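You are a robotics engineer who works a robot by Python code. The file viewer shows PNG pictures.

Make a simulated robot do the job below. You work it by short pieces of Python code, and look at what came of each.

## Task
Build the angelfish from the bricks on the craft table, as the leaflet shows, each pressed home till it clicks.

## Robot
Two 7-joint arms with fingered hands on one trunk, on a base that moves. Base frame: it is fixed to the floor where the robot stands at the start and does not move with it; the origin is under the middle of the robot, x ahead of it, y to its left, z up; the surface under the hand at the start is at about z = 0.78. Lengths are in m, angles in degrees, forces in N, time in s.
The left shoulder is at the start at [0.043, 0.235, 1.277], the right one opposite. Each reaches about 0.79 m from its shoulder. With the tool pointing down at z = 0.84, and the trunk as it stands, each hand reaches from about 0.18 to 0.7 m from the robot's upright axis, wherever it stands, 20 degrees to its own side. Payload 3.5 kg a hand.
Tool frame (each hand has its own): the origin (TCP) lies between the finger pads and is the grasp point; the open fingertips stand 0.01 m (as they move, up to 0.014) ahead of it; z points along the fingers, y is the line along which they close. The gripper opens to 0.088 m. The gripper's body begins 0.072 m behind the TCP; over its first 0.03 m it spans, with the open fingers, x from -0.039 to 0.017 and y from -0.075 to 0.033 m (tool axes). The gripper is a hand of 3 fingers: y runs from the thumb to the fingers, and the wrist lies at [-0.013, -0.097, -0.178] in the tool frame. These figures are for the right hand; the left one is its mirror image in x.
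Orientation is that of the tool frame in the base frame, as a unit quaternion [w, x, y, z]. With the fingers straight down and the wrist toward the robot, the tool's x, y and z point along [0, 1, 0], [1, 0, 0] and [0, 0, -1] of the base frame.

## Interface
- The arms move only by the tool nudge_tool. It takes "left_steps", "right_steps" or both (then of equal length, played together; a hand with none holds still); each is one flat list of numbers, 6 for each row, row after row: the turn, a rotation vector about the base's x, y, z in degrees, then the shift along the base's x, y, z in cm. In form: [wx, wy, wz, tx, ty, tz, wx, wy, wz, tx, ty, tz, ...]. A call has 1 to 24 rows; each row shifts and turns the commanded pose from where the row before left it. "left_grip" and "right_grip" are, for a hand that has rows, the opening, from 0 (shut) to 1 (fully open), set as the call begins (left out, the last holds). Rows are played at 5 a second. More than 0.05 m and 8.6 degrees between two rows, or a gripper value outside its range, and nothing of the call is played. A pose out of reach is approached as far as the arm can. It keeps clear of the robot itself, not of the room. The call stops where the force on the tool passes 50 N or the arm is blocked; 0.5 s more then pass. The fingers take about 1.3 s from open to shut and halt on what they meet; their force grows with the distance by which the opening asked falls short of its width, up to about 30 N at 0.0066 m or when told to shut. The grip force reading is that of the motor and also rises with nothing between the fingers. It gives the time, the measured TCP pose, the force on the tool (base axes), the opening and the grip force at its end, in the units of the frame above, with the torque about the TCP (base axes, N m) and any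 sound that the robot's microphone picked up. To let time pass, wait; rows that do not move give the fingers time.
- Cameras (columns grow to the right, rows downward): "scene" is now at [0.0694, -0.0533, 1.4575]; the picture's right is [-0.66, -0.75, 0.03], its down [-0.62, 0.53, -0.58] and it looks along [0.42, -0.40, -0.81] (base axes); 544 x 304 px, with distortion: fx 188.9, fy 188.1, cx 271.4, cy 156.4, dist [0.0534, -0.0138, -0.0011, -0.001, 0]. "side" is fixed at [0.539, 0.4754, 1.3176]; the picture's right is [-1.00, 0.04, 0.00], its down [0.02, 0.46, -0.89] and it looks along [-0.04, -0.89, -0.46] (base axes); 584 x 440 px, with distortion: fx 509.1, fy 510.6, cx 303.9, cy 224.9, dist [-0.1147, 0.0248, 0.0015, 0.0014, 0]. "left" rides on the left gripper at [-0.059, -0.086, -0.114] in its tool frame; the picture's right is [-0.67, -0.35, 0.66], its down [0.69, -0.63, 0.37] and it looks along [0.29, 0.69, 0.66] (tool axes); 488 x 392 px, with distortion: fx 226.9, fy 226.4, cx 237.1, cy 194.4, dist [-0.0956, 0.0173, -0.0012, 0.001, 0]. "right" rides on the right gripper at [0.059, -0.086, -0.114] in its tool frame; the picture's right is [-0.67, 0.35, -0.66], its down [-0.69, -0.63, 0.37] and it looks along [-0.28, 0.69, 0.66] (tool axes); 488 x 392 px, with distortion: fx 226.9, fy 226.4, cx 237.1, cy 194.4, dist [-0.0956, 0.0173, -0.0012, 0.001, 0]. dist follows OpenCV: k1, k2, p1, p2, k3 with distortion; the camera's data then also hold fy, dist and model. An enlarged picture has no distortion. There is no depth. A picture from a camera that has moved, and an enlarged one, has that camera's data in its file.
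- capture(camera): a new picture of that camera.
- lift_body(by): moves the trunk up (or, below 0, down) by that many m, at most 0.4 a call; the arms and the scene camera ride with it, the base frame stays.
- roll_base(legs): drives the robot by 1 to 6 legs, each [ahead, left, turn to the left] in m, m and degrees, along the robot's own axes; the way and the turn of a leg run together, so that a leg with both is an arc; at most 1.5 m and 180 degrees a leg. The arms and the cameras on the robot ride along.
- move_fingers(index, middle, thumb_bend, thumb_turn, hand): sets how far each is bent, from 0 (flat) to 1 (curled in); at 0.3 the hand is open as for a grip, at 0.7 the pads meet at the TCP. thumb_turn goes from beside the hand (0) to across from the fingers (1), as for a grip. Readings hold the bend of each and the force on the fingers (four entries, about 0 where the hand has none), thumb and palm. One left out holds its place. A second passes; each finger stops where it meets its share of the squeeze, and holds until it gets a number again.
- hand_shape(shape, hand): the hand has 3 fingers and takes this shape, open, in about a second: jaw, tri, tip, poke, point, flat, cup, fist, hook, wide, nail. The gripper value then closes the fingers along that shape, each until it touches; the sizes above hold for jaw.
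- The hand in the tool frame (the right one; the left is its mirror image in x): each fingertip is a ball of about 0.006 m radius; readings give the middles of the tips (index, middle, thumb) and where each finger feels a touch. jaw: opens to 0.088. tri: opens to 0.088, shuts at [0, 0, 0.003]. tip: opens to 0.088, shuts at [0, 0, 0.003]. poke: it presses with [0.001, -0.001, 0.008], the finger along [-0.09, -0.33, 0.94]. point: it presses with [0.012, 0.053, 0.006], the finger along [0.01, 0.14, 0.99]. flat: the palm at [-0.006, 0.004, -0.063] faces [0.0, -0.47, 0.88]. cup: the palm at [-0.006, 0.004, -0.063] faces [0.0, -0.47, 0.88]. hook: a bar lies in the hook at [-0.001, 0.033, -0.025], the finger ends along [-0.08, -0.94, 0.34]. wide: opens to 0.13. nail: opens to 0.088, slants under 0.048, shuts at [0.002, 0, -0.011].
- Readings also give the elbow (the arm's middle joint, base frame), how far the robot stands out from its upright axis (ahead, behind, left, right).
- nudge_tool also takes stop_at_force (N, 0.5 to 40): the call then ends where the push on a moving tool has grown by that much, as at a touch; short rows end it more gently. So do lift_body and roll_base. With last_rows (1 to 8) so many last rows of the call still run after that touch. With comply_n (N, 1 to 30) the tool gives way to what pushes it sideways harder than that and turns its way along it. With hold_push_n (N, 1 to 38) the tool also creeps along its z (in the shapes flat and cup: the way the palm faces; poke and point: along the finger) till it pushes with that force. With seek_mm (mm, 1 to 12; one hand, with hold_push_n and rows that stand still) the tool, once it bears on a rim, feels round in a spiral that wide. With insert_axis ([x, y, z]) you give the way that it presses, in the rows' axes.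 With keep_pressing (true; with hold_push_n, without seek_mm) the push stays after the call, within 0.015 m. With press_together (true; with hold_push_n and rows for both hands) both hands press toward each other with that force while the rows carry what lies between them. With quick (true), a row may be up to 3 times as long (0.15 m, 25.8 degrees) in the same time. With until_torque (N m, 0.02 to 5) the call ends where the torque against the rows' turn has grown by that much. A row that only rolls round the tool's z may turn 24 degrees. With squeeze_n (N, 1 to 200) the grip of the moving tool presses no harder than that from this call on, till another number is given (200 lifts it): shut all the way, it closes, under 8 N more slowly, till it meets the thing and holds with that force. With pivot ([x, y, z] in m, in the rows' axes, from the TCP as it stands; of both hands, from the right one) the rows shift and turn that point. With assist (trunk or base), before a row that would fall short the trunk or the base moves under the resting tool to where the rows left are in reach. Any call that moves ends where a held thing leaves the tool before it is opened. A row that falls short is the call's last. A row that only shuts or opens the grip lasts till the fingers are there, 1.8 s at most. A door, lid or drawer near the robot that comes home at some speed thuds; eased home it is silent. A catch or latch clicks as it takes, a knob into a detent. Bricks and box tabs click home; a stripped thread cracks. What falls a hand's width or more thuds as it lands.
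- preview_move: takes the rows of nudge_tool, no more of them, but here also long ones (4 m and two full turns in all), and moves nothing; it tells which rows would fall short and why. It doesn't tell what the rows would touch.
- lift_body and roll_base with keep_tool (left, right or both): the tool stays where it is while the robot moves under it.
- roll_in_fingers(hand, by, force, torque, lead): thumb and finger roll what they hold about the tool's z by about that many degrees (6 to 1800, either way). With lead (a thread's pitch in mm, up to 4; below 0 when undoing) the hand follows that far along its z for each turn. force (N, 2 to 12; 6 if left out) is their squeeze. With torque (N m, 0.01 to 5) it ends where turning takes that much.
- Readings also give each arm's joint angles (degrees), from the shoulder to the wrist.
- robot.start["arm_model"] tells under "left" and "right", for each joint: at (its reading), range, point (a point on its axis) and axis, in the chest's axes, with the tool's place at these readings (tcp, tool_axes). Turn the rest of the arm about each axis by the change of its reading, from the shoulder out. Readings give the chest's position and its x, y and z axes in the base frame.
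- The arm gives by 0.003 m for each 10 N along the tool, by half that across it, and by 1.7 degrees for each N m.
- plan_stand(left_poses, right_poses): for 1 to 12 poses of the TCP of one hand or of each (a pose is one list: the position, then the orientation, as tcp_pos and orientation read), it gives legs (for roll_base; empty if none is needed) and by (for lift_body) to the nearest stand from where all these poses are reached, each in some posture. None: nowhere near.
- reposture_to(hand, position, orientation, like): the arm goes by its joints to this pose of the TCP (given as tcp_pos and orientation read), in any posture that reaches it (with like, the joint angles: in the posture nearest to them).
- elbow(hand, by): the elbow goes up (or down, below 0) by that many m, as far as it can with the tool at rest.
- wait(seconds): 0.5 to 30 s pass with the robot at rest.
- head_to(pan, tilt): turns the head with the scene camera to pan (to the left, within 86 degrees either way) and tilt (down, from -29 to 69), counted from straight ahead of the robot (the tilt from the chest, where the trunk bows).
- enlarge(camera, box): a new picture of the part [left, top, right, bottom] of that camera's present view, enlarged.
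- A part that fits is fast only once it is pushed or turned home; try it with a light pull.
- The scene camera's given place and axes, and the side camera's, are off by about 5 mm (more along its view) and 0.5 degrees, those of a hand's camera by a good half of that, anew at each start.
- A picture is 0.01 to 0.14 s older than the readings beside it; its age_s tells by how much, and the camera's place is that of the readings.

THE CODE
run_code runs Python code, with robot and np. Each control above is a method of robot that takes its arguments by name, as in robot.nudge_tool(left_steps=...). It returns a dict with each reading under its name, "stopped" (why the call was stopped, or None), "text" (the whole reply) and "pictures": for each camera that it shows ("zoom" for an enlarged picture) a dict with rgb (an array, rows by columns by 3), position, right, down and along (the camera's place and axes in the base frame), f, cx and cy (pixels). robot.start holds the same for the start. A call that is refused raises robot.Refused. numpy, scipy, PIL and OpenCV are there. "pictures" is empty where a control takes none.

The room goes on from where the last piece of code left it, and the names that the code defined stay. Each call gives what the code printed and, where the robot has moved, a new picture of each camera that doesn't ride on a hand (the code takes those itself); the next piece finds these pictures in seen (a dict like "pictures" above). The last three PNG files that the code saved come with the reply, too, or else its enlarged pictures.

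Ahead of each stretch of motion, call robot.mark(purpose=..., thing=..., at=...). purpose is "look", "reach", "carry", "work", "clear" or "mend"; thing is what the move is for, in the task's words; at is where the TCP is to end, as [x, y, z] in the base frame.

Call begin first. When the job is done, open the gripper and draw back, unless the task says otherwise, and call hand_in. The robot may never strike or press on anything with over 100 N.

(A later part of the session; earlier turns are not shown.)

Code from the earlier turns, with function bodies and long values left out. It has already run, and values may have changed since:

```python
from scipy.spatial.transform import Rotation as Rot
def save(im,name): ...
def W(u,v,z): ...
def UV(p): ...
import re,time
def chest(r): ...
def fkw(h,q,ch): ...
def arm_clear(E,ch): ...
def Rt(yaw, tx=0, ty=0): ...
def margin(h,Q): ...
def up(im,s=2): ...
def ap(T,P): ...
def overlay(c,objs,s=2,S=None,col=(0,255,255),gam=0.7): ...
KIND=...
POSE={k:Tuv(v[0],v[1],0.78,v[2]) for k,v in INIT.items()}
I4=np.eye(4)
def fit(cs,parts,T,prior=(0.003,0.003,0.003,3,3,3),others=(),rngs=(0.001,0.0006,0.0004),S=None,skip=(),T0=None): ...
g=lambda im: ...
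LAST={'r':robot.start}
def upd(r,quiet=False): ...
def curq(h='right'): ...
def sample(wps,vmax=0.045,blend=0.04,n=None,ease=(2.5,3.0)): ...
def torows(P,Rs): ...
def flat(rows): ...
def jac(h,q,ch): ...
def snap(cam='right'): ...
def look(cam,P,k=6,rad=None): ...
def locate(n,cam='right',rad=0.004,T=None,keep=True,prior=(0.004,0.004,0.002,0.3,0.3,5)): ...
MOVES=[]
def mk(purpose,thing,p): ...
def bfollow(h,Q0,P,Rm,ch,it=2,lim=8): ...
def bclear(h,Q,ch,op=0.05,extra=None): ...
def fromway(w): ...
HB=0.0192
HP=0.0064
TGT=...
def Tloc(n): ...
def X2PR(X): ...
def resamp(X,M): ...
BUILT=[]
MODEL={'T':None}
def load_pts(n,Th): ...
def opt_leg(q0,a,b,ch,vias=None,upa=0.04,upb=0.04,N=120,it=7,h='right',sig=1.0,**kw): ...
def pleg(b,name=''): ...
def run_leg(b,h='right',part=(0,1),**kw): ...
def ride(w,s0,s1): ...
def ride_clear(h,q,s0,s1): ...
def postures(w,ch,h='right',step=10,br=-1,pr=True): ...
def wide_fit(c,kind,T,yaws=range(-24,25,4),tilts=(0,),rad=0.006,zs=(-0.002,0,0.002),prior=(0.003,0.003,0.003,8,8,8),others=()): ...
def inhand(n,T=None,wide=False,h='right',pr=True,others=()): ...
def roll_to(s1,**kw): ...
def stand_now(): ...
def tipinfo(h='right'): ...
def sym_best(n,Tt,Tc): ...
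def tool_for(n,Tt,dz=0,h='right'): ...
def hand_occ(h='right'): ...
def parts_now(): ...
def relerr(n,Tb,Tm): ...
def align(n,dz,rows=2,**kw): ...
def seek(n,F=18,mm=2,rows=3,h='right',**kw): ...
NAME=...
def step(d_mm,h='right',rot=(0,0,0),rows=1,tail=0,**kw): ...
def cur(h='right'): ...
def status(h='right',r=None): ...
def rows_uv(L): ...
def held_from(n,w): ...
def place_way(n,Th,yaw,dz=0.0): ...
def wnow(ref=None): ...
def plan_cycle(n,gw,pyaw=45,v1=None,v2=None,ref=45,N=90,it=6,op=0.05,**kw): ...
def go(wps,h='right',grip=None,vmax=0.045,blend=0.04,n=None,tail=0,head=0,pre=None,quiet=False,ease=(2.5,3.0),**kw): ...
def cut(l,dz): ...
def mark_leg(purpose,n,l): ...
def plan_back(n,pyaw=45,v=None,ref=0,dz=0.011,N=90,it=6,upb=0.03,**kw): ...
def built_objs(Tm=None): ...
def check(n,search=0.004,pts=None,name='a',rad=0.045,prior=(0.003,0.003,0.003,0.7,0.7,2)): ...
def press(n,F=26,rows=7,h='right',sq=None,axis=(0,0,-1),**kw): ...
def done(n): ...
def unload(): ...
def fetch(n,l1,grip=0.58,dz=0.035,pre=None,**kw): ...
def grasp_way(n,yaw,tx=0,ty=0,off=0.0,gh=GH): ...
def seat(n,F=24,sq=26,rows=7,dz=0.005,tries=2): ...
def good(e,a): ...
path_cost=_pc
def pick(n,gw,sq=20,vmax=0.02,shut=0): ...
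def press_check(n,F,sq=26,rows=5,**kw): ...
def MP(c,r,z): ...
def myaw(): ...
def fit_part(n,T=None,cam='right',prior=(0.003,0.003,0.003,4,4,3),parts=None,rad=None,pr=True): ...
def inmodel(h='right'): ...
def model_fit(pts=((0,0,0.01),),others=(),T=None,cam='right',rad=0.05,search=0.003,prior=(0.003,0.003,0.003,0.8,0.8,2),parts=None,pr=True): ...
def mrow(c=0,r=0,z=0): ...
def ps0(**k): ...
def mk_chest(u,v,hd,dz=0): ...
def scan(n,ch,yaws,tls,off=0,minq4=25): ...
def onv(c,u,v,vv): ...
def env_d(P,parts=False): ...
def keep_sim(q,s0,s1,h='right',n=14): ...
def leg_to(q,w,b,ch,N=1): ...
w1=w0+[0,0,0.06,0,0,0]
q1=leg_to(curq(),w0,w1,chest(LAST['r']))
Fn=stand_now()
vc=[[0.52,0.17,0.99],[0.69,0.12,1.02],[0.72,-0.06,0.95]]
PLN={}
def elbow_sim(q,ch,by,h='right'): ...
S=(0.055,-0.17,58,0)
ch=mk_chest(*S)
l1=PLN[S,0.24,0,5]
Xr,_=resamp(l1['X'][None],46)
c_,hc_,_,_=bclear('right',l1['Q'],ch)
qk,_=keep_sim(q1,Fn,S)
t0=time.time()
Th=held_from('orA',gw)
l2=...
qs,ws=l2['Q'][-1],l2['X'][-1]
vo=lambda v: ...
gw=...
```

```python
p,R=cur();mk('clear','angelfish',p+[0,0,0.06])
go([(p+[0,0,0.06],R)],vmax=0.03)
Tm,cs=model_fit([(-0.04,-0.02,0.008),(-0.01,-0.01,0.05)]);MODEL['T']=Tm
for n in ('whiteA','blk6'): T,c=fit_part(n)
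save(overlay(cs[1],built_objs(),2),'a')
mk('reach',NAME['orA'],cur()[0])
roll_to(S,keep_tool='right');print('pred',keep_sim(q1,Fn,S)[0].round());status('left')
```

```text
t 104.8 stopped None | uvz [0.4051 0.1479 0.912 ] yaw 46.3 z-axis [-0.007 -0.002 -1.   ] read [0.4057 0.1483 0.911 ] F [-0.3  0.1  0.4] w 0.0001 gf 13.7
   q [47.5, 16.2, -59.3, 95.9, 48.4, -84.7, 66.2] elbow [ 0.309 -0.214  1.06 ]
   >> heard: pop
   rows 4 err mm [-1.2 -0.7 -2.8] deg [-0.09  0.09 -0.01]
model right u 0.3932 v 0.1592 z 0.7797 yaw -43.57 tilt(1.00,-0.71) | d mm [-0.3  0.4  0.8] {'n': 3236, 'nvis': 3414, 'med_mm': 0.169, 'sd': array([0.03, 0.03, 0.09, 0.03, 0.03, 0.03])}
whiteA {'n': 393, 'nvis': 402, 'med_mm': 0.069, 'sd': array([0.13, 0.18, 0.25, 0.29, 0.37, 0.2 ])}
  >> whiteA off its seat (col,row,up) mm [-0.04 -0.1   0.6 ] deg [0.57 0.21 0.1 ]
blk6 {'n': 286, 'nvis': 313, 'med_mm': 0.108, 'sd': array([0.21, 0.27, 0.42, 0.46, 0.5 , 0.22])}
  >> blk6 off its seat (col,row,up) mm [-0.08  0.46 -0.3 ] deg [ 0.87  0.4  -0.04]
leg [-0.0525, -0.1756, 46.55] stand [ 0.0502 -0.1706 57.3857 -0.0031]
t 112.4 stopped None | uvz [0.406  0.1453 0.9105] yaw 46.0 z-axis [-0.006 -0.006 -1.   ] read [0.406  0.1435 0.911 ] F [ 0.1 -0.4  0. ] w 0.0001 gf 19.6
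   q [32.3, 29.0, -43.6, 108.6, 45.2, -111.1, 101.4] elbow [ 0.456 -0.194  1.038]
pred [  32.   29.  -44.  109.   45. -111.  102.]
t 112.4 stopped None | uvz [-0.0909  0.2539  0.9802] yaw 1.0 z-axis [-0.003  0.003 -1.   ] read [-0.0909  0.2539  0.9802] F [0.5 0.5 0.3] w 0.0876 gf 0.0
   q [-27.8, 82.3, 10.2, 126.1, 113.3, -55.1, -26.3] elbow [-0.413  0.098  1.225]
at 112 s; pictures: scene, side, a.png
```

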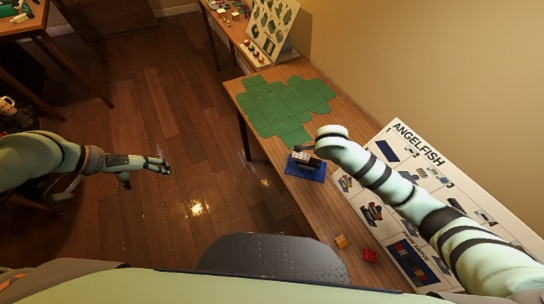

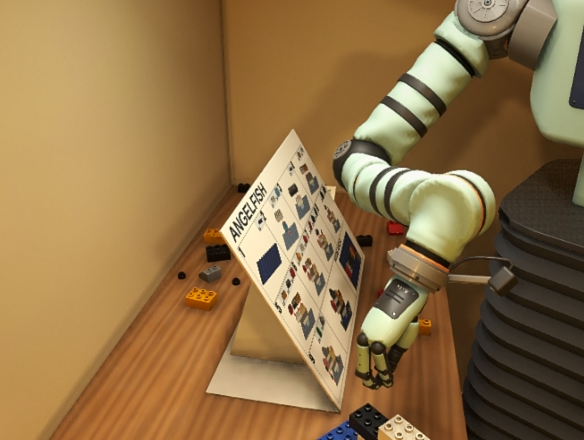

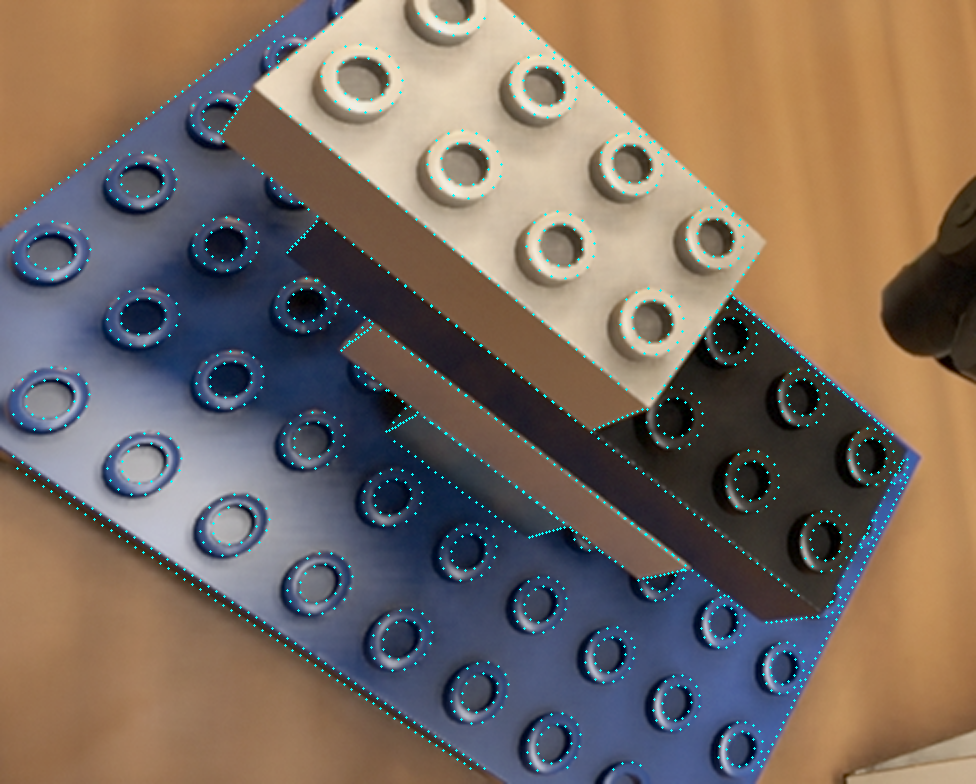

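```python
PL_=[(KIND['plate'],I4)]
def plate_fit(cam='right',pts=((-0.045,-0.02,0.008),(0.03,-0.03,0.008)),**k):
    Tm,cs=model_fit(list(pts),parts=PL_,others=built_objs()[1:],cam=cam,**k);return Tm,cs
Tm,cs=plate_fit();MODEL['T']=Tm
def body_fit(names,T0=None,cam='right',pts=None,rad=0.05):
    Tm=MODEL['T'] if T0 is None else T0;cs=[look(cam,ap(Tm,p),rad=rad) for p in (pts or [(-0.02,0,0.06),(0.02,0,0.05)])]
    oth=[(KIND[n],Tm@Tloc(n)) for n in BUILT if n not in names]
    T,info=fit(cs,[(KIND[n],Tloc(n)) for n in names],Tm,prior=(0.003,0.003,0.003,3,3,3),others=oth,rngs=(0.002,0.0014,0.001,0.0006,0.0004))
    D=np.linalg.inv(Tm)@T;print('body vs plate: rot deg',np.degrees(Rot.from_matrix(D[:3,:3]).as_rotvec()).round(2),'shift at z=6/25/64mm',[(1000*(ap(D,[0,0,z])-[0,0,z])).round(2) for z in (0.0064,0.0256,0.064)],info);return T,cs
Tb_,cs=body_fit(['whiteB','blk6','whiteA'])
c1=look('right',MP(-0.01,-0.016,0.018),k=6);c2=look('scene',MP(0,-0.016,0.03),k=6)
save(up(g(c1['rgb']),2),'a');save(up(g(c2['rgb']),3)[100:800,400:1250],'b')
```

```text
model right u 0.3933 v 0.1595 z 0.7785 yaw -43.79 tilt(0.41,-0.01) | d mm [ 0.1  0.3 -1.2] {'n': 1555, 'nvis': 1708, 'med_mm': 0.116, 'sd': array([0.04, 0.06, 0.14, 0.22, 0.11, 0.03])}
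body vs plate: rot deg [0.55 1.34 0.2 ] shift at z=6/25/64mm [array([-0.42,  0.42,  0.25]), array([0.03, 0.24, 0.25]), array([ 0.93, -0.12,  0.23])] {'n': 1519, 'nvis': 1580, 'med_mm': 0.135, 'sd': array([0.13, 0.11, 0.14, 0.08, 0.09, 0.06])}
at 112 s; pictures: a.png, b.png
```

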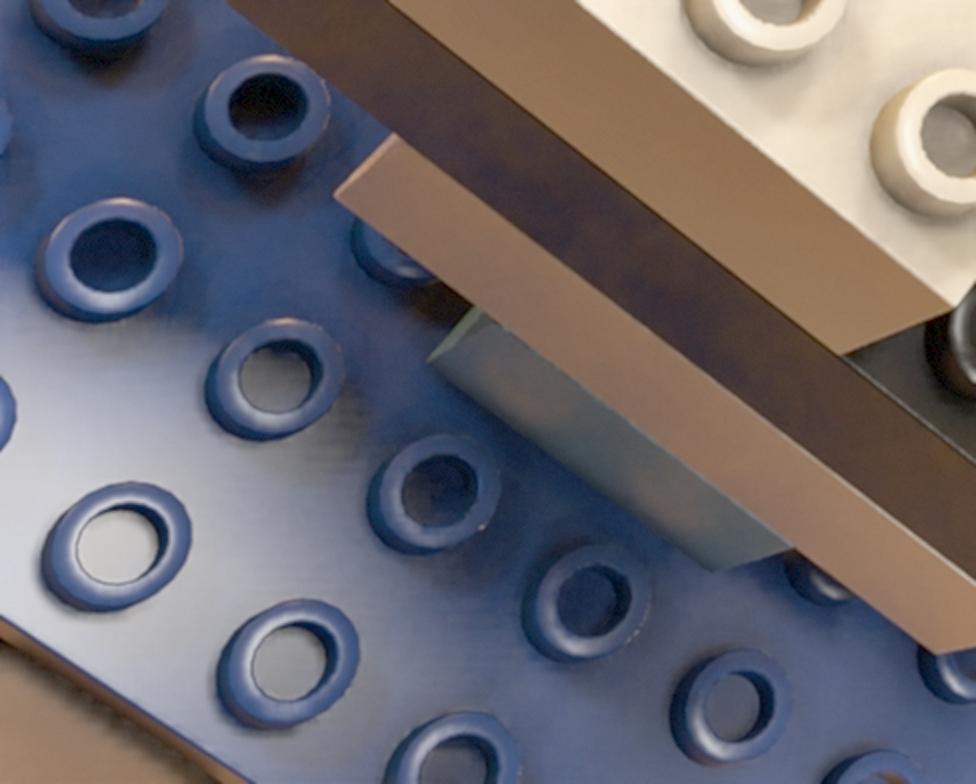

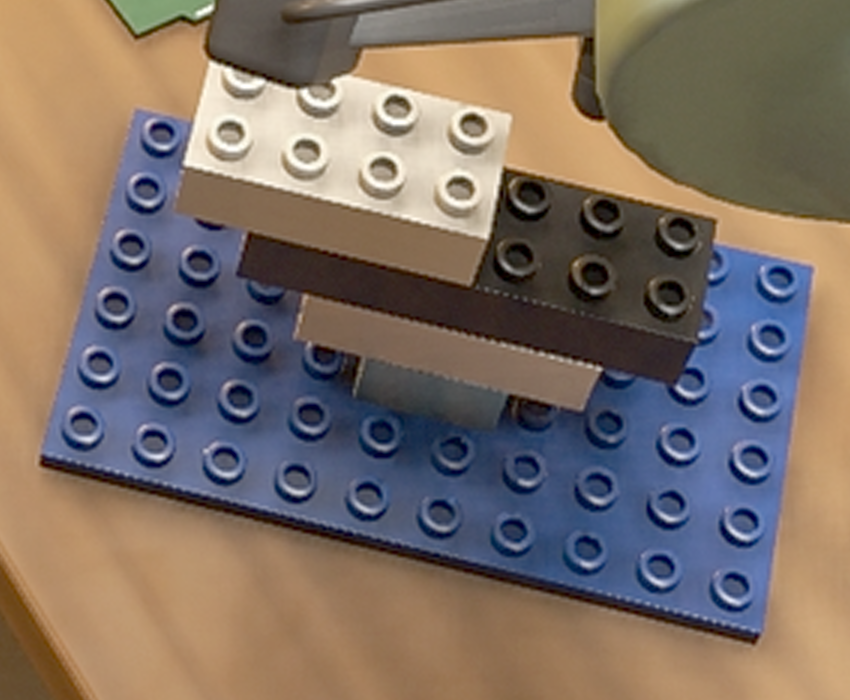

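```python
def mforce(h='right',mean=False):
    F=np.array(LAST['r'][h+('_mean force' if mean else '_force')]);return -(MODEL['T'][:3,:3].T@F)
def wrench(h='right'):
    Rm=MODEL['T'][:3,:3];F=mforce(h);M=-(Rm.T@np.array(LAST['r'][h+'_ft_torque']));p=ap(np.linalg.inv(MODEL['T']),cur(h)[0]);out=[]
    for z in (0.0256,0.0064):
        Mo=M+np.cross(p-[0,0,z],F);out.append((np.array([Mo[1],-Mo[0]])/max(-F[2],1)*1000).round(1))
    print('   on model F(col,row,z)',F.round(1),'line at neck joints (col,row) mm',out);return F,out
Rm_=Rt(myaw());pg=MP(-0.013,0,HP+3*HB+0.0175)-Rm_@np.array([-0.001,-0.002,0])
mk('mend','neck of the angelfish',pg)
go([(pg+[0,0,0.035],Rm_),(pg,Rm_)],grip=0.56,vmax=0.014,blend=0.012,ease=(2,2));print(LAST['r']['right_gripper_width'])
Tm,cs=plate_fit();MODEL['T']=Tm;inmodel()
```

```text
t 114.0 stopped None | uvz [0.3863 0.1699 0.8603] yaw 46.2 z-axis [-0.001 -0.002 -1.   ] read [0.3859 0.1703 0.8592] F [-0.6  0.4 -0.1] w 0.0501 gf 0.1
   q [33.6, 23.9, -49.6, 97.2, 35.8, -100.7, 100.6] elbow [ 0.436 -0.175  1.025]
   rows 7 err mm [ 1.2 -0.7  0.2] deg [-0.11  0.07 -0.04]
0.0501
model right u 0.3944 v 0.1588 z 0.7791 yaw -43.70 tilt(0.22,-0.04) | d mm [ 1.1 -0.6  0.6] {'n': 1594, 'nvis': 1673, 'med_mm': 0.108, 'sd': array([0.05, 0.05, 0.11, 0.17, 0.09, 0.03])}
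TCP in model mm [-13.7   2.2  81.1]
at 114 s; pictures: scene, side, 599_zoom.png, 600_zoom.png
```

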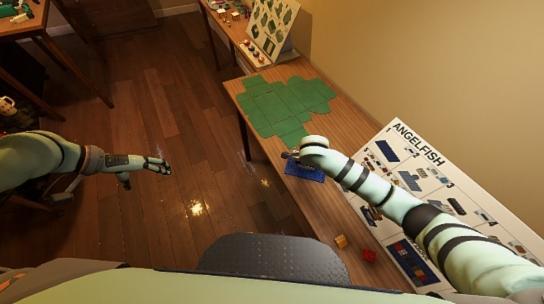

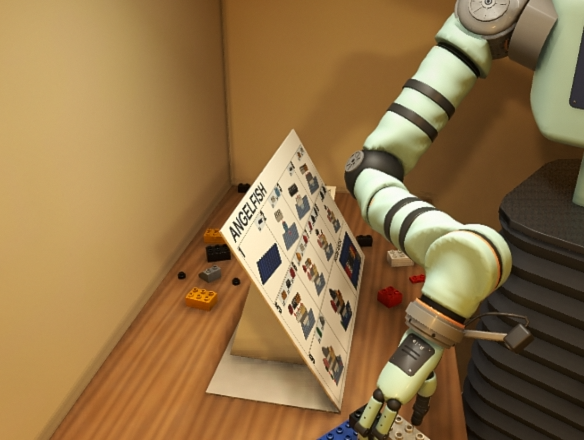

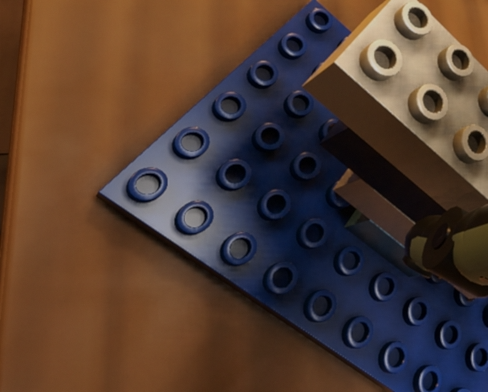

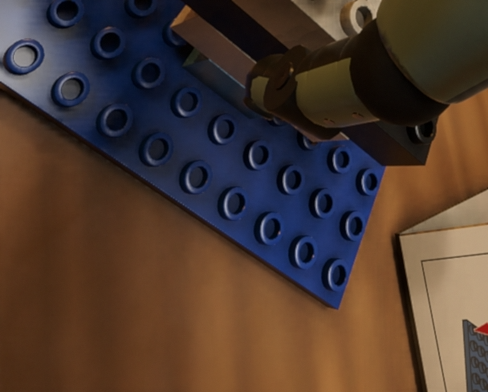

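```python
r=upd(robot.nudge_tool(right_steps=flat([mrow(1.0,0,0)]),right_grip=0,squeeze_n=16));status('right',r);tipinfo()
try:
    r=upd(robot.nudge_tool(right_steps=[0]*6*7,hold_push_n=11,insert_axis=[0,0,-1],comply_n=1));status('right',r);tipinfo();wrench();print(mforce(mean=True))
except robot.Refused as e: print('refused',e)
Tm,cs=plate_fit();MODEL['T']=Tm;inmodel();Tb_,cs=body_fit(['whiteB','blk6','whiteA'])
```

```text
t 115.7 stopped None | uvz [0.3864 0.1681 0.8611] yaw 46.1 z-axis [-0.003 -0.    -1.   ] read [0.3852 0.1692 0.8596] F [-0.1  0.8  0.1] w 0.0241 gf 15.7
   q [33.5, 24.1, -49.5, 97.4, 35.9, -100.6, 100.5] elbow [ 0.437 -0.177  1.028]
   t 115.7 tips [[0.0045, 0.0174, 0.0032], [-0.0092, 0.0183, 0.0038], [-0.0001, -0.021, 0.0028]] ff [9.8, 6.0, 0.0, 0.0, 15.7, 0.1] w 0.0241 gf 15.7
t 117.3 stopped None | uvz [0.3855 0.1703 0.8591] yaw 46.3 z-axis [ 0.001  0.003 -1.   ] read [0.3864 0.1706 0.8581] F [-0.9  0.1 10.6] w 0.0241 gf 15.9
   q [33.6, 23.9, -49.8, 96.8, 35.3, -99.7, 100.2] elbow [ 0.437 -0.177  1.028]
   >> heard: click
   t 117.3 tips [[0.0047, 0.0169, 0.0031], [-0.0093, 0.0167, 0.0033], [-0.0001, -0.021, 0.0028]] ff [10.8, 7.0, 0.1, 0.1, 17.9, 0.1] w 0.0241 gf 15.9
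   on model F(col,row,z) [  0.8   0.6 -10.6] line at neck joints (col,row) mm [array([-10.6,   1.6]), array([-9.2,  2.7])]
[ 0.9892 -0.212  -9.0374]
model right u 0.3934 v 0.1582 z 0.7793 yaw -44.33 tilt(0.19,-0.06) | d mm [-1.  -0.6  0.2] {'n': 1608, 'nvis': 1707, 'med_mm': 0.114, 'sd': array([0.05, 0.05, 0.11, 0.17, 0.09, 0.03])}
TCP in model mm [-14.3   3.   79.8]
body vs plate: rot deg [ 0.76 -0.41  0.03] shift at z=6/25/64mm [array([0.35, 0.71, 0.22]), array([0.21, 0.45, 0.21]), array([-0.07, -0.05,  0.21])] {'n': 964, 'nvis': 989, 'med_mm': 0.135, 'sd': array([0.15, 0.12, 0.14, 0.1 , 0.09, 0.08])}
at 117 s; pictures: scene, side, 607_zoom.png, 608_zoom.png, 609_zoom.png
```

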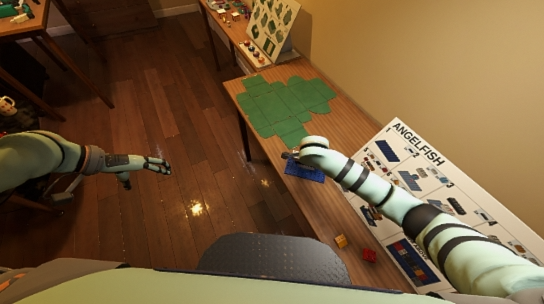

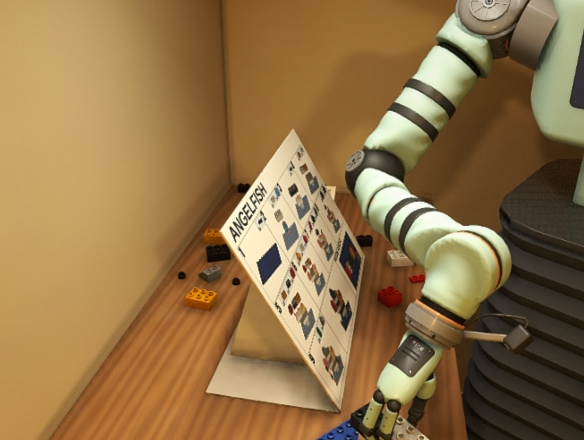

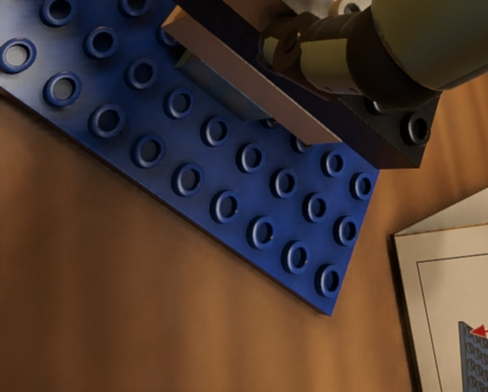

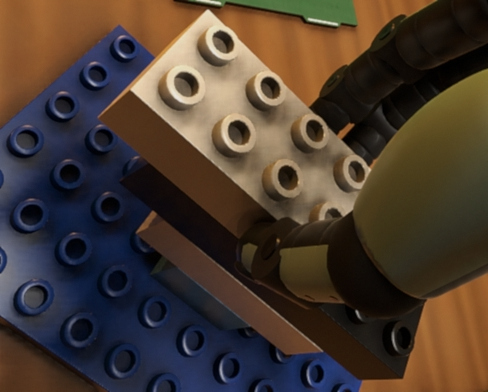

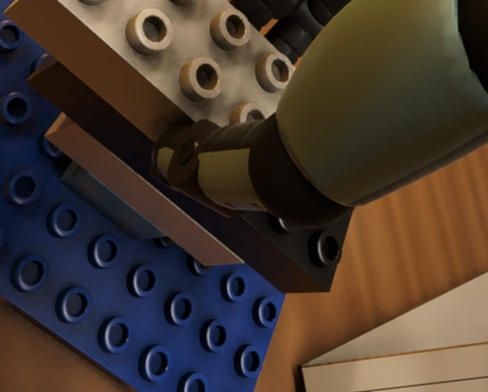

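```python
import inspect
a=snap('scene');b=snap('side');c=snap('right')
save(up(a['rgb'],2),'a');save(up(b['rgb'],2),'b');save(up(c['rgb'],2),'c')
print(TGT);print(KIND);print(NAME)
import os;print(os.listdir('.'))
```

```text
{'lblue': (4.5, 2.5, 0), 'whiteA': (2.5, 2.5, 3), 'blk6': (4.5, 2.5, 2), 'whiteB': (4.5, 2.5, 1), 'orA': (6, 2.5, 3), 'orB': (7, 2.5, 4), 'blk3': (4, 2.5, 4), 'red4': (0.5, 2.5, 4), 'redS': (0.5, 2.5, 5), 'wh3': (4, 2.5, 5), 'orS': (6.5, 2.5, 5), 'redP': (8, 2.5, 5), 'blk2': (3, 2.5, 6), 'blkSA': (4.5, 2.5, 6), 'blkSB': (3.5, 2.5, 7), 'rp1': (6, 2, 6), 'rp2': (6, 3, 6), 'grey': (8.5, 0.5, 0), 'grB': (0, 0, 0), 'grA': (0, 0, 1)}
{'lblue': ('brick', 2, 2), 'plate': ('plate', 10, 6), 'whiteA': ('brick', 4, 2), 'whiteB': ('brick', 4, 2), 'blk6': ('brick', 6, 2), 'orA': ('brick', 3, 2), 'orB': ('brick', 3, 2), 'blk3': ('brick', 3, 2), 'red4': ('brick', 2, 2), 'orS': ('slope', 2, 2), 'wh3': ('brick', 3, 2), 'redS': ('slope', 2, 2), 'redP': ('plate', 2, 1), 'blkSA': ('slope', 2, 2), 'blk2': ('brick', 2, 1), 'blkSB': ('slope', 2, 2), 'rp1': ('rplate', 1, 1), 'rp2': ('rplate', 1, 1), 'grey': ('slope', 2, 2), 'grA': ('round', 1, 1), 'grB': ('round', 1, 1)}
{'lblue': 'light blue 2x2 brick', 'plate': 'blue base plate', 'whiteA': 'white 2x4 brick', 'whiteB': 'white 2x4 brick', 'blk6': 'black 2x6 brick', 'orA': 'orange 2x3 brick', 'orB': 'orange 2x3 brick', 'blk3': 'black 2x3 brick', 'red4': 'red 2x2 brick', 'orS': 'orange slope brick', 'wh3': 'white 2x3 brick', 'redS': 'red slope brick', 'redP': 'red 1x2 plate', 'blkSA': 'black slope brick', 'blk2': 'black 1x2 brick', 'blkSB': 'black slope brick', 'rp1': 'black round plate', 'rp2': 'black round plate', 'grey': 'grey slope brick', 'grA': 'green round brick', 'grB': 'green round brick'}
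['now.json', '.link', 'plan2.py', 'mot.py', '.new', 'a.png', '.mark', 'c.png', '.shown', 'vis.py', 'vis2.py', 'plan.py', 'printed.txt', 'left.png', 'pics', 'mot2.py', 'b.png', 'right.png']
at 117 s; pictures: a.png, b.png, c.png
```

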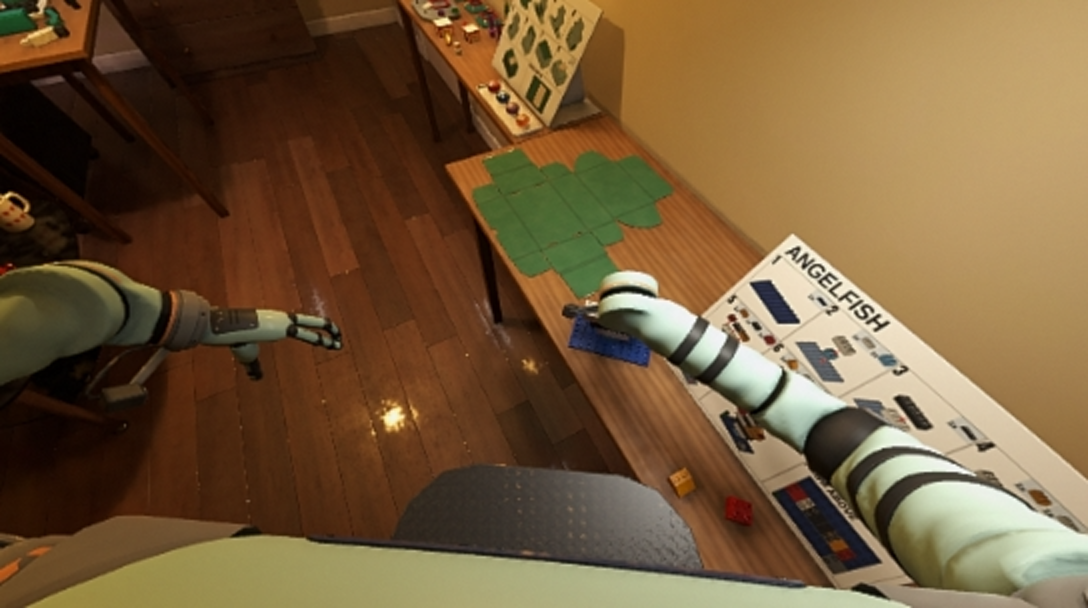

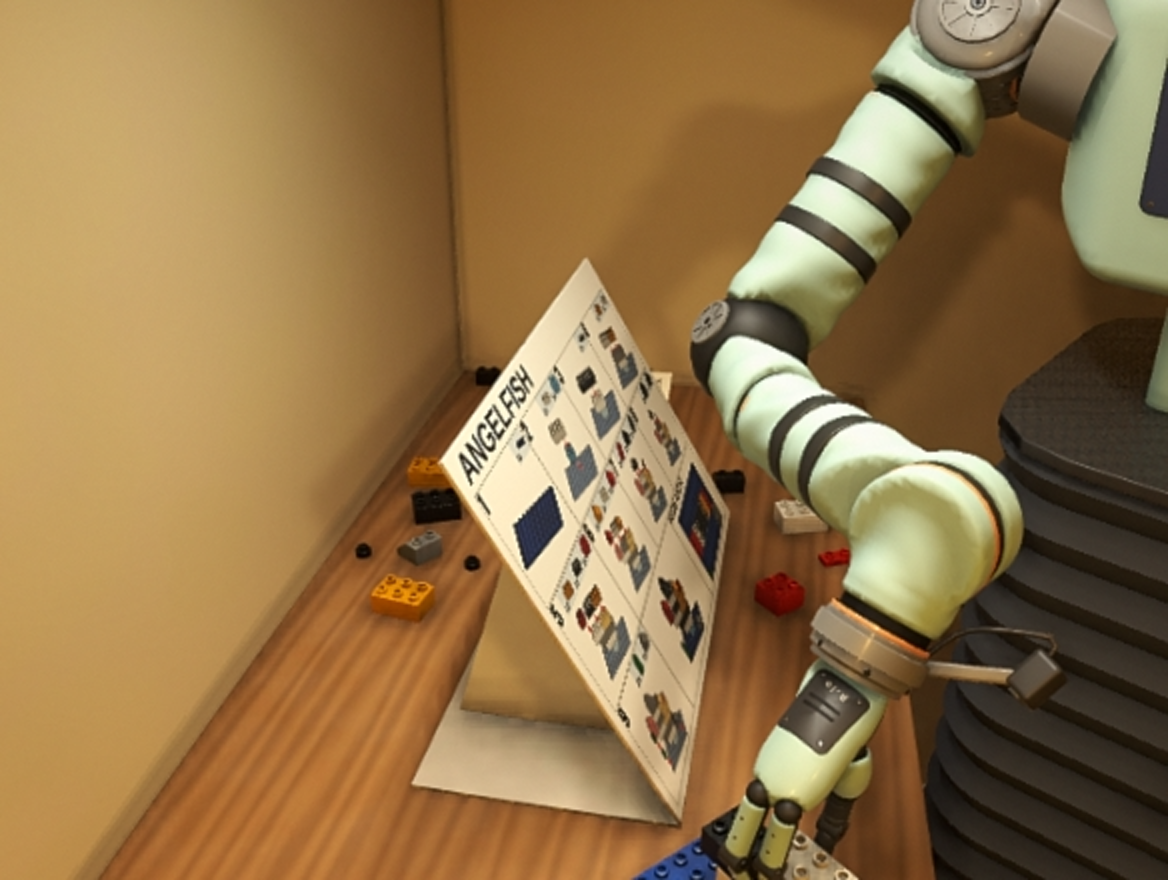

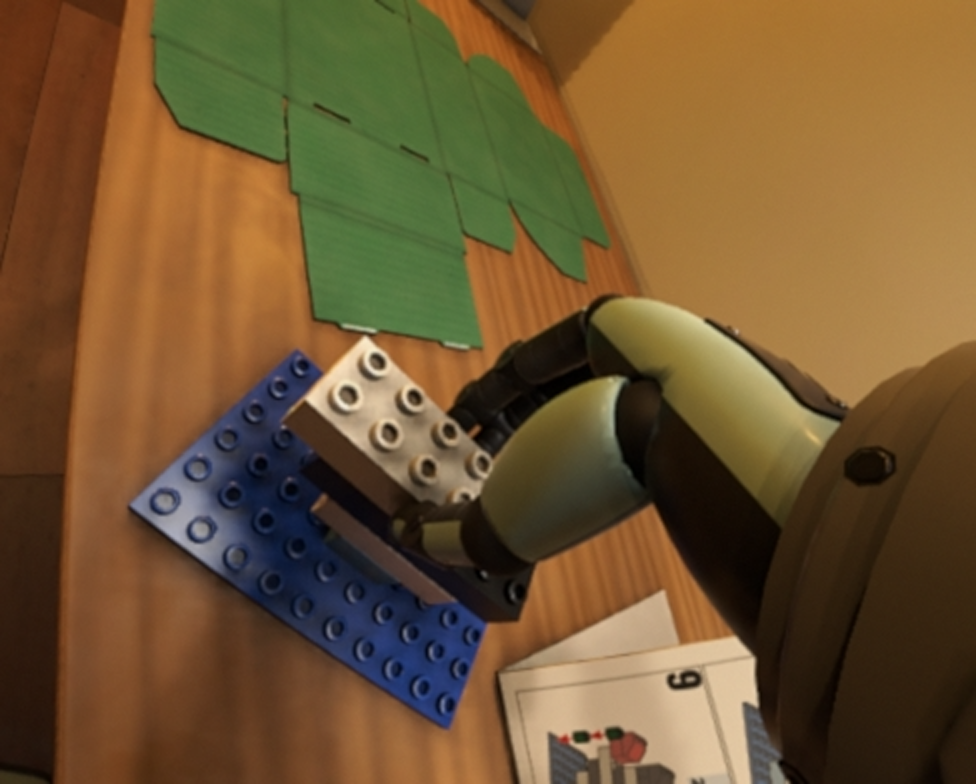

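```python
print(unload(), wnow(45))
ch=chest(LAST['r'])
# plan the reach for orA from the lifted pose, with elbow raised
w1=np.r_[0.40,0.155,0.925,48,0,0]
qa=leg_to(curq(),wnow(45),w1,ch);print(qa.round())
for by in (0.20,0.23,0.245,0.27):
    qe=elbow_sim(qa,ch,by);print(by,qe.round(),UV(fkw('right',qe,ch)[2][3]).round(3))
```

```text
[(0, 0, 3.816), (0, 0, 0)] [ 0.3855  0.1703  0.8591 46.2717 -0.1533  0.0974]
[  34.   28.  -43.  108.   46. -112.   99.]
0.2 [ 78.  45. -98. 109.  60. -84. 134.] [ 0.524 -0.104  1.239]
0.23 [  86.   43. -108.  109.   60.  -78.  138.] [ 0.515 -0.086  1.269]
0.245 [  90.   42. -112.  109.   60.  -75.  141.] [ 0.508 -0.078  1.284]
0.27 [  96.   39. -120.  109.   59.  -69.  145.] [ 0.492 -0.061  1.309]
at 117 s; pictures: none, as the robot has not moved
```

```python
p,R=cur();w1=np.r_[0.40,0.158,0.925,48,0,0]
mk('clear',NAME['whiteA'],W(*w1[:3]))
r=go([(p+[0,0,0.03],R),fromway(w1)],grip=0.58,pre=[(0,0,3.0),(0,0,0),(0,0,0)],vmax=0.03,blend=0.02)
Tm,cs=model_fit([(-0.045,-0.015,0.008),(0.03,-0.012,0.02)],parts=[(KIND['plate'],I4),(KIND['lblue'],Tloc('lblue'))],others=[(KIND[n],MODEL['T']@Tloc(n)) for n in ('whiteB','blk6','whiteA')]);MODEL['T']=Tm
T,cs2=body_fit(['whiteB','blk6','whiteA'])
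save(np.hstack([overlay(c_,built_objs(),1.6) for c_ in (cs[0],cs2[0])]),'a')
```

```text
t 119.4 stopped None | uvz [0.4011 0.1566 0.9226] yaw 48.2 z-axis [ 0.    -0.004 -1.   ] read [0.4001 0.1582 0.9216] F [0.3 1.  0.1] w 0.051 gf 0.0
   q [33.7, 27.2, -42.5, 107.9, 45.7, -111.7, 98.7] elbow [ 0.454 -0.181  1.035]
   rows 7 err mm [ 1.1 -1.4 -2.4] deg [-0.24 -0.01  0.24]
model right u 0.3935 v 0.1573 z 0.7795 yaw -44.27 tilt(0.28,-0.02) | d mm [ 0.1 -1.   0.2] {'n': 1624, 'nvis': 1762, 'med_mm': 0.118, 'sd': array([0.04, 0.05, 0.13, 0.16, 0.11, 0.03])}
body vs plate: rot deg [ 0.58 -0.36  0.  ] shift at z=6/25/64mm [array([ 0.17,  0.44, -0.1 ]), array([ 0.05,  0.25, -0.1 ]), array([-0.19, -0.14, -0.1 ])] {'n': 1393, 'nvis': 1448, 'med_mm': 0.145, 'sd': array([0.15, 0.11, 0.16, 0.09, 0.1 , 0.06])}
at 119 s; pictures: scene, side, a.png
```

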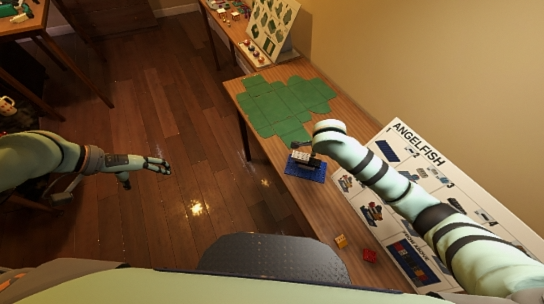

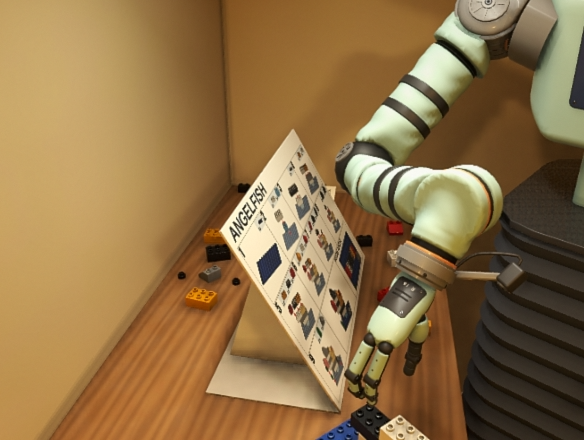

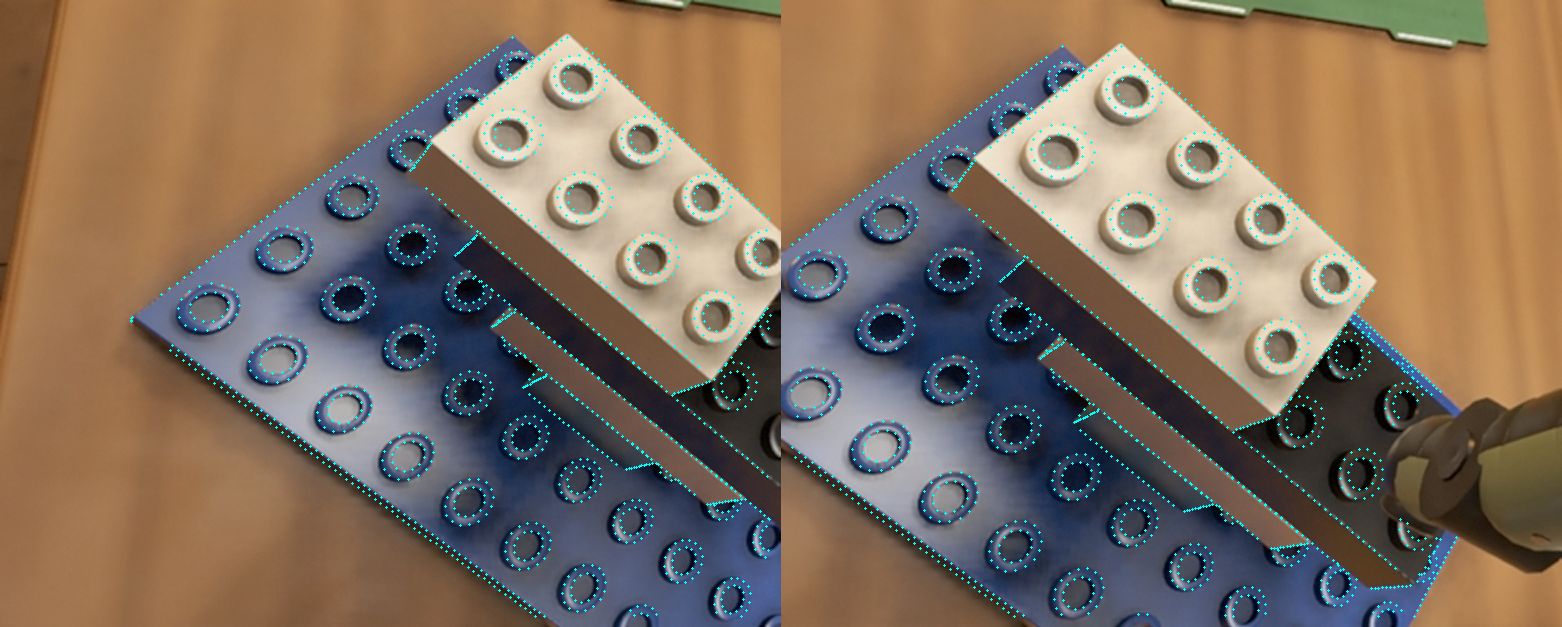

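```python
ch=chest(LAST['r'])
for by in (0.03,0.06,0.1,0.14,0.18,0.22,0.245):
    qe=elbow_sim(curq(),ch,by);print(by,qe.round(),UV(fkw('right',qe,ch)[2][3]).round(3),[round(float(x[0])*1000) for x in bclear('right',qe[None],ch)[:3]])
gw=grasp_way('orA',80,0,5,off=0.004,gh=0.018);print(gw)
vc=[[0.52,0.17,0.99],[0.69,0.12,1.02],[0.72,-0.06,0.95]]
l1=opt_leg(qe,wnow(45),gw,ch,vias=vc,upa=0,upb=0.06,skip=('orA',),N=120,it=7,op=0.05,endm=0.01);pleg(l1)
print(l1['Q'][::4].round().astype(int));print(l1['X'][::8].round(3))
```

```text
0.03 [  40.   34.  -51.  108.   51. -109.  107.] [ 0.48  -0.173  1.068] [47, 138, 170]
0.06 [  46.   38.  -59.  108.   54. -105.  112.] [ 0.499 -0.164  1.097] [45, 138, 179]
0.1 [  55.   42.  -70.  109.   57. -100.  119.] [ 0.517 -0.149  1.136] [56, 138, 186]
0.14 [ 64.  44. -81. 109.  59. -94. 125.] [ 0.526 -0.131  1.176] [84, 138, 186]
0.18 [ 73.  45. -92. 109.  60. -88. 131.] [ 0.526 -0.112  1.216] [120, 138, 186]
0.22 [  84.   43. -105.  109.   60.  -80.  137.] [ 0.517 -0.089  1.258] [162, 138, 186]
0.245 [  90.   41. -112.  109.   60.  -75.  140.] [ 0.507 -0.076  1.281] [183, 138, 186]
[ 0.7167 -0.1288  0.7975 79.7339  0.      5.    ]
 cost 1.27 arm/hand/self/joint/err/viol/len [ 27  23 188  19   1   0  71] qend [  56   71 -126   57   32   41   50]
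[[  89   42 -112  109   60  -75  140]
 [  92   47 -112  108   61  -70  131]
 [  94   53 -112  106   62  -63  121]
 [  96   59 -113  100   64  -54  109]
 [  95   63 -114   92   67  -45   96]
 [  93   67 -115   82   70  -33   83]
 [  88   72 -117   78   68  -21   72]
 [  81   80 -116   80   58   -9   66]
 [  73   85 -116   81   50    4   60]
 [  69   84 -123   77   41   20   55]
 [  65   79 -127   69   32   33   53]
 [  58   72 -127   60   31   40   51]]
[[ 0.401  0.157  0.923 48.243  0.168 -0.168]
 [ 0.532  0.169  0.995 50.001 -1.807 -1.016]
 [ 0.642  0.16   1.016 47.949 -4.327  0.554]
 [ 0.716  0.125  1.007 46.917 -6.685  1.922]
 [ 0.752  0.065  0.984 49.827 -8.269  1.657]
 [ 0.759 -0.003  0.953 55.566 -8.662  0.834]
 [ 0.752 -0.059  0.919 62.518 -7.496  0.819]
 [ 0.74  -0.094  0.887 69.309 -5.071  1.974]
 [ 0.728 -0.114  0.858 74.859 -2.48   3.484]
 [ 0.72  -0.124  0.837 78.197 -0.783  4.521]
 [ 0.717 -0.128  0.819 79.506 -0.116  4.929]
 [ 0.717 -0.129  0.8   79.734 -0.     5.   ]]
at 119 s; pictures: none, as the robot has not moved
```

```python
mk('reach',NAME['orA'],cur()[0])
r=upd(robot.elbow(hand='right',by=0.245));status('right',r)
ch=chest(LAST['r'])
best=None
for k in range(2):
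    l=opt_leg(curq(),wnow(45),gw,ch,vias=vc,upa=0,upb=0.06,skip=('orA',),N=140,it=8,op=0.05,endm=0.01);pleg(l)
    if best is None or l['cost']<best['cost']: best=l
l1=best
print(l1['Q'][::4].round().astype(int));print(l1['X'][::8].round(3))
```

```text
t 121.1 stopped None | uvz [0.4012 0.1564 0.9223] yaw 48.0 z-axis [ 0.002 -0.002 -1.   ] read [0.3997 0.1582 0.9213] F [-0.3 -1.  -0.3] w 0.0511 gf 0.1
   q [88.2, 41.7, -110.4, 108.5, 60.1, -76.5, 139.9] elbow [ 0.511 -0.08   1.273]
 cost 1.24 arm/hand/self/joint/err/viol/len [ 26  24 188  20   1   0  70] qend [  55   70 -124   56   30   41   51]
 cost 1.26 arm/hand/self/joint/err/viol/len [ 26  25 188  17   1   0  78] qend [  57   69 -128   56   34   42   49]
[[  88   42 -111  108   60  -76  139]
 [  89   48 -111  108   57  -69  131]
 [  91   54 -112  105   55  -60  121]
 [  92   60 -113  100   55  -50  110]
 [  93   64 -115   93   58  -39   97]
 [  93   68 -119   85   64  -29   85]
 [  90   73 -122   81   64  -20   78]
 [  82   80 -120   81   55  -11   75]
 [  75   84 -121   80   45    5   68]
 [  70   82 -126   74   36   22   62]
 [  64   79 -127   68   30   34   56]
 [  56   72 -125   59   30   40   52]]
[[ 0.401  0.156  0.922 47.976  0.024 -0.157]
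 [ 0.539  0.167  0.98  53.205 -4.177  0.111]
 [ 0.639  0.148  0.999 51.591 -5.188  0.536]
 [ 0.706  0.109  0.995 48.213 -5.278  0.875]
 [ 0.744  0.057  0.979 46.887 -5.797  1.045]
 [ 0.759  0.002  0.956 48.742 -6.142  1.309]
 [ 0.757 -0.046  0.928 54.511 -5.484  1.963]
 [ 0.745 -0.083  0.897 63.194 -3.77   2.995]
 [ 0.731 -0.108  0.869 71.741 -1.854  4.029]
 [ 0.721 -0.122  0.845 77.21  -0.586  4.693]
 [ 0.717 -0.128  0.825 79.359 -0.087  4.955]
 [ 0.717 -0.129  0.801 79.733 -0.     5.   ]]
at 121 s; pictures: scene, side
```

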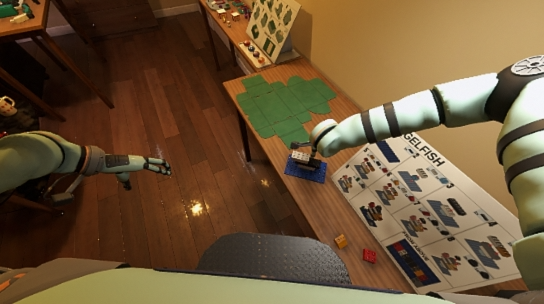

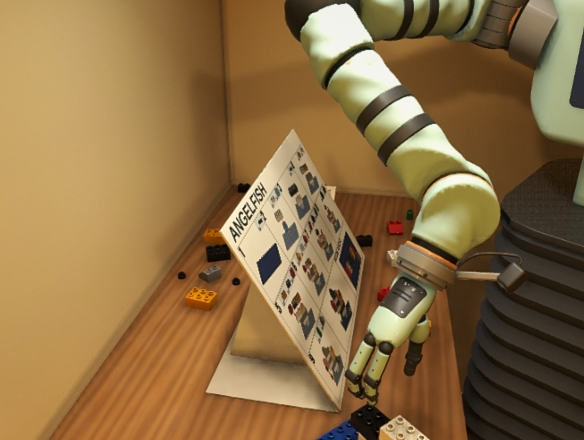

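```python
def prof(l,h='right',op=0.05):
    X,L=resamp(l['X'][None],46);c,hc,s,m=bclear(h,l['Q'],chest(LAST['r']),op)
    for i in range(0,46,2):
        j=np.argmin(np.linalg.norm(l['X'][:,:3]-X[0,i,:3],axis=1))
        print(i,'part %.2f'%(j/(len(l['X'])-1)),X[0,i].round(2),l['Q'][i].round().astype(int),round(c[i]*1000),round(hc[i]*1000),round(m[i]))
prof(l1)
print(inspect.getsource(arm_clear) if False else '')
r=robot.preview_move(right_steps=flat(torows(*sample([cur()]+list(zip(*X2PR(cut(l1,0.035)['X'][1:]))),0.048,0))[:24]));print(r['text'][:1500])
```

```text
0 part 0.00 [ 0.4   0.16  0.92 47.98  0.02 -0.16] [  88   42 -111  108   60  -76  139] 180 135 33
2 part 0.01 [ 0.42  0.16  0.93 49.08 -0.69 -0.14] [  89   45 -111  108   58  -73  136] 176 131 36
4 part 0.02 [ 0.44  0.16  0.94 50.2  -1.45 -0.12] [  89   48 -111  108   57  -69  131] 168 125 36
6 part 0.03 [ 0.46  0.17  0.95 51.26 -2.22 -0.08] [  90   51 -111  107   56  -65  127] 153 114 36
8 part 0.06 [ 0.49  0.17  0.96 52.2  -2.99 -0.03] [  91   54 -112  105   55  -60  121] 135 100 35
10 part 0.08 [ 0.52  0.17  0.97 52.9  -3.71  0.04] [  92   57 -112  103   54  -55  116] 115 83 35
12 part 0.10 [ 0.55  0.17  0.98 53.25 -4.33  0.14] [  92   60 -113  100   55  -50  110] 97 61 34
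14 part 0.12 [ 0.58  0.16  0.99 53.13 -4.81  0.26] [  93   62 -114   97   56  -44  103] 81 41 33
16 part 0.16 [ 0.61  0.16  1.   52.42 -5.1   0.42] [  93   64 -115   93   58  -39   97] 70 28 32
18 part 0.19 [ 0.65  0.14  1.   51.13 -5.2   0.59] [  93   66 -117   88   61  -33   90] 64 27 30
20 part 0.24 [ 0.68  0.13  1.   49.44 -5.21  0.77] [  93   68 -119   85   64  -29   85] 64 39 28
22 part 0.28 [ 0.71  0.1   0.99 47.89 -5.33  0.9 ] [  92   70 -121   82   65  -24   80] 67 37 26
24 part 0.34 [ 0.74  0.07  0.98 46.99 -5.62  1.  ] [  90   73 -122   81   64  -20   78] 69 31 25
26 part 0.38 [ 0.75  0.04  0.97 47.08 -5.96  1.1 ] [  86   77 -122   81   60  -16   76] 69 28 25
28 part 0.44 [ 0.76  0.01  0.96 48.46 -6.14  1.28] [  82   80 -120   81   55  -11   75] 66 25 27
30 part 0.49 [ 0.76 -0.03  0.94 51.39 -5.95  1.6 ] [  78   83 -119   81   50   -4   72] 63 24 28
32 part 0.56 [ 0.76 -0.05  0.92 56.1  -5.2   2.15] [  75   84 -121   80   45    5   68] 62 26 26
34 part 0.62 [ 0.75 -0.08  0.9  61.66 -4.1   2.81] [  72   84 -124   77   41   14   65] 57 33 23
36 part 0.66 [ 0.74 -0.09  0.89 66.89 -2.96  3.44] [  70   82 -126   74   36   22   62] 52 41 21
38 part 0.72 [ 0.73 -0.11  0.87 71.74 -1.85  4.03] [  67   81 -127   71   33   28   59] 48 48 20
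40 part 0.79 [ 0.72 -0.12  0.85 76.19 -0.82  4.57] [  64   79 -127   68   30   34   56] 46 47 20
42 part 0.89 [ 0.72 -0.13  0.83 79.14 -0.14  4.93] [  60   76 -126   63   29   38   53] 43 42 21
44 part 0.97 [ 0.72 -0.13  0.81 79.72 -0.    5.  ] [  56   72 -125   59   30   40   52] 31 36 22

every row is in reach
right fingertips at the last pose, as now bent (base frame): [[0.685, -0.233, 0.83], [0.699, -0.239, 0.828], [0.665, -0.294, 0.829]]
at 121 s; pictures: scene, side
```

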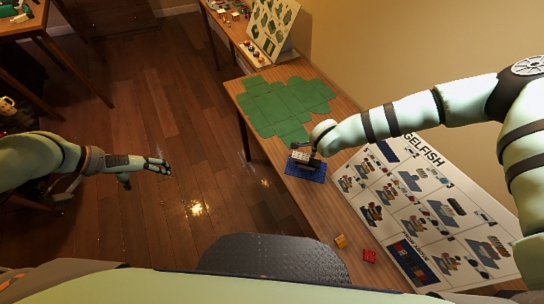

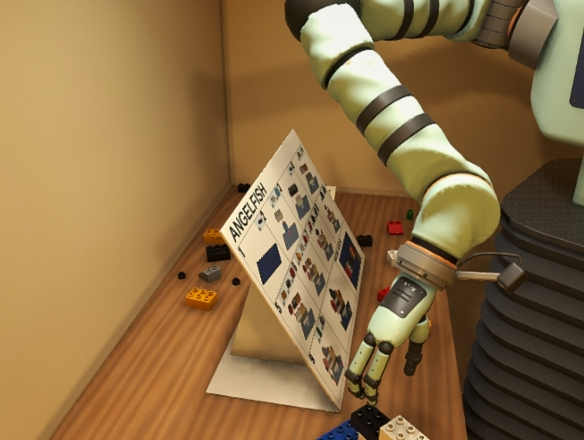

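```python
mk('reach',NAME['orA'],W(*l1['X'][int(0.6*89),:3]))
r=run_leg(l1,part=(0,0.6),vmax=0.048)
ch=chest(LAST['r']);print([round(float(x[0])*1000) for x in bclear('right',curq()[None],ch)[:3]])
T,c=locate('orA',rad=0.006,prior=(0.005,0.005,0.004,0.4,0.4,5));POSE['orA']=T
save(overlay(c,[(KIND['orA'],T)],2),'a');save(up(snap('right')['rgb'],2),'b')
```

```text
t 124.3 stopped None | uvz [ 0.7494 -0.0696  0.9104] yaw 59.9 z-axis [-0.001  0.092 -0.996] read [ 0.7494 -0.0701  0.9092] F [ 0.9 -0.5  0.8] w 0.0511 gf 0.1
   q [73.4, 84.9, -122.5, 80.1, 43.6, 9.9, 64.2] elbow [ 0.57  -0.31   1.295]
   rows 14 err mm [-0.9  0.6  1.6] deg [0.11 0.08 0.16]
[61, 28, 312]
orA right u 0.7205 v -0.1317 z 0.7797 yaw -10.11 tilt(-0.10,0.11) | d mm [-0.2 -0.1  0.3] {'n': 305, 'nvis': 309, 'med_mm': 0.112, 'sd': array([0.18, 0.12, 0.49, 0.32, 0.31, 0.16])}
at 124 s; pictures: scene, side, a.png, b.png
```

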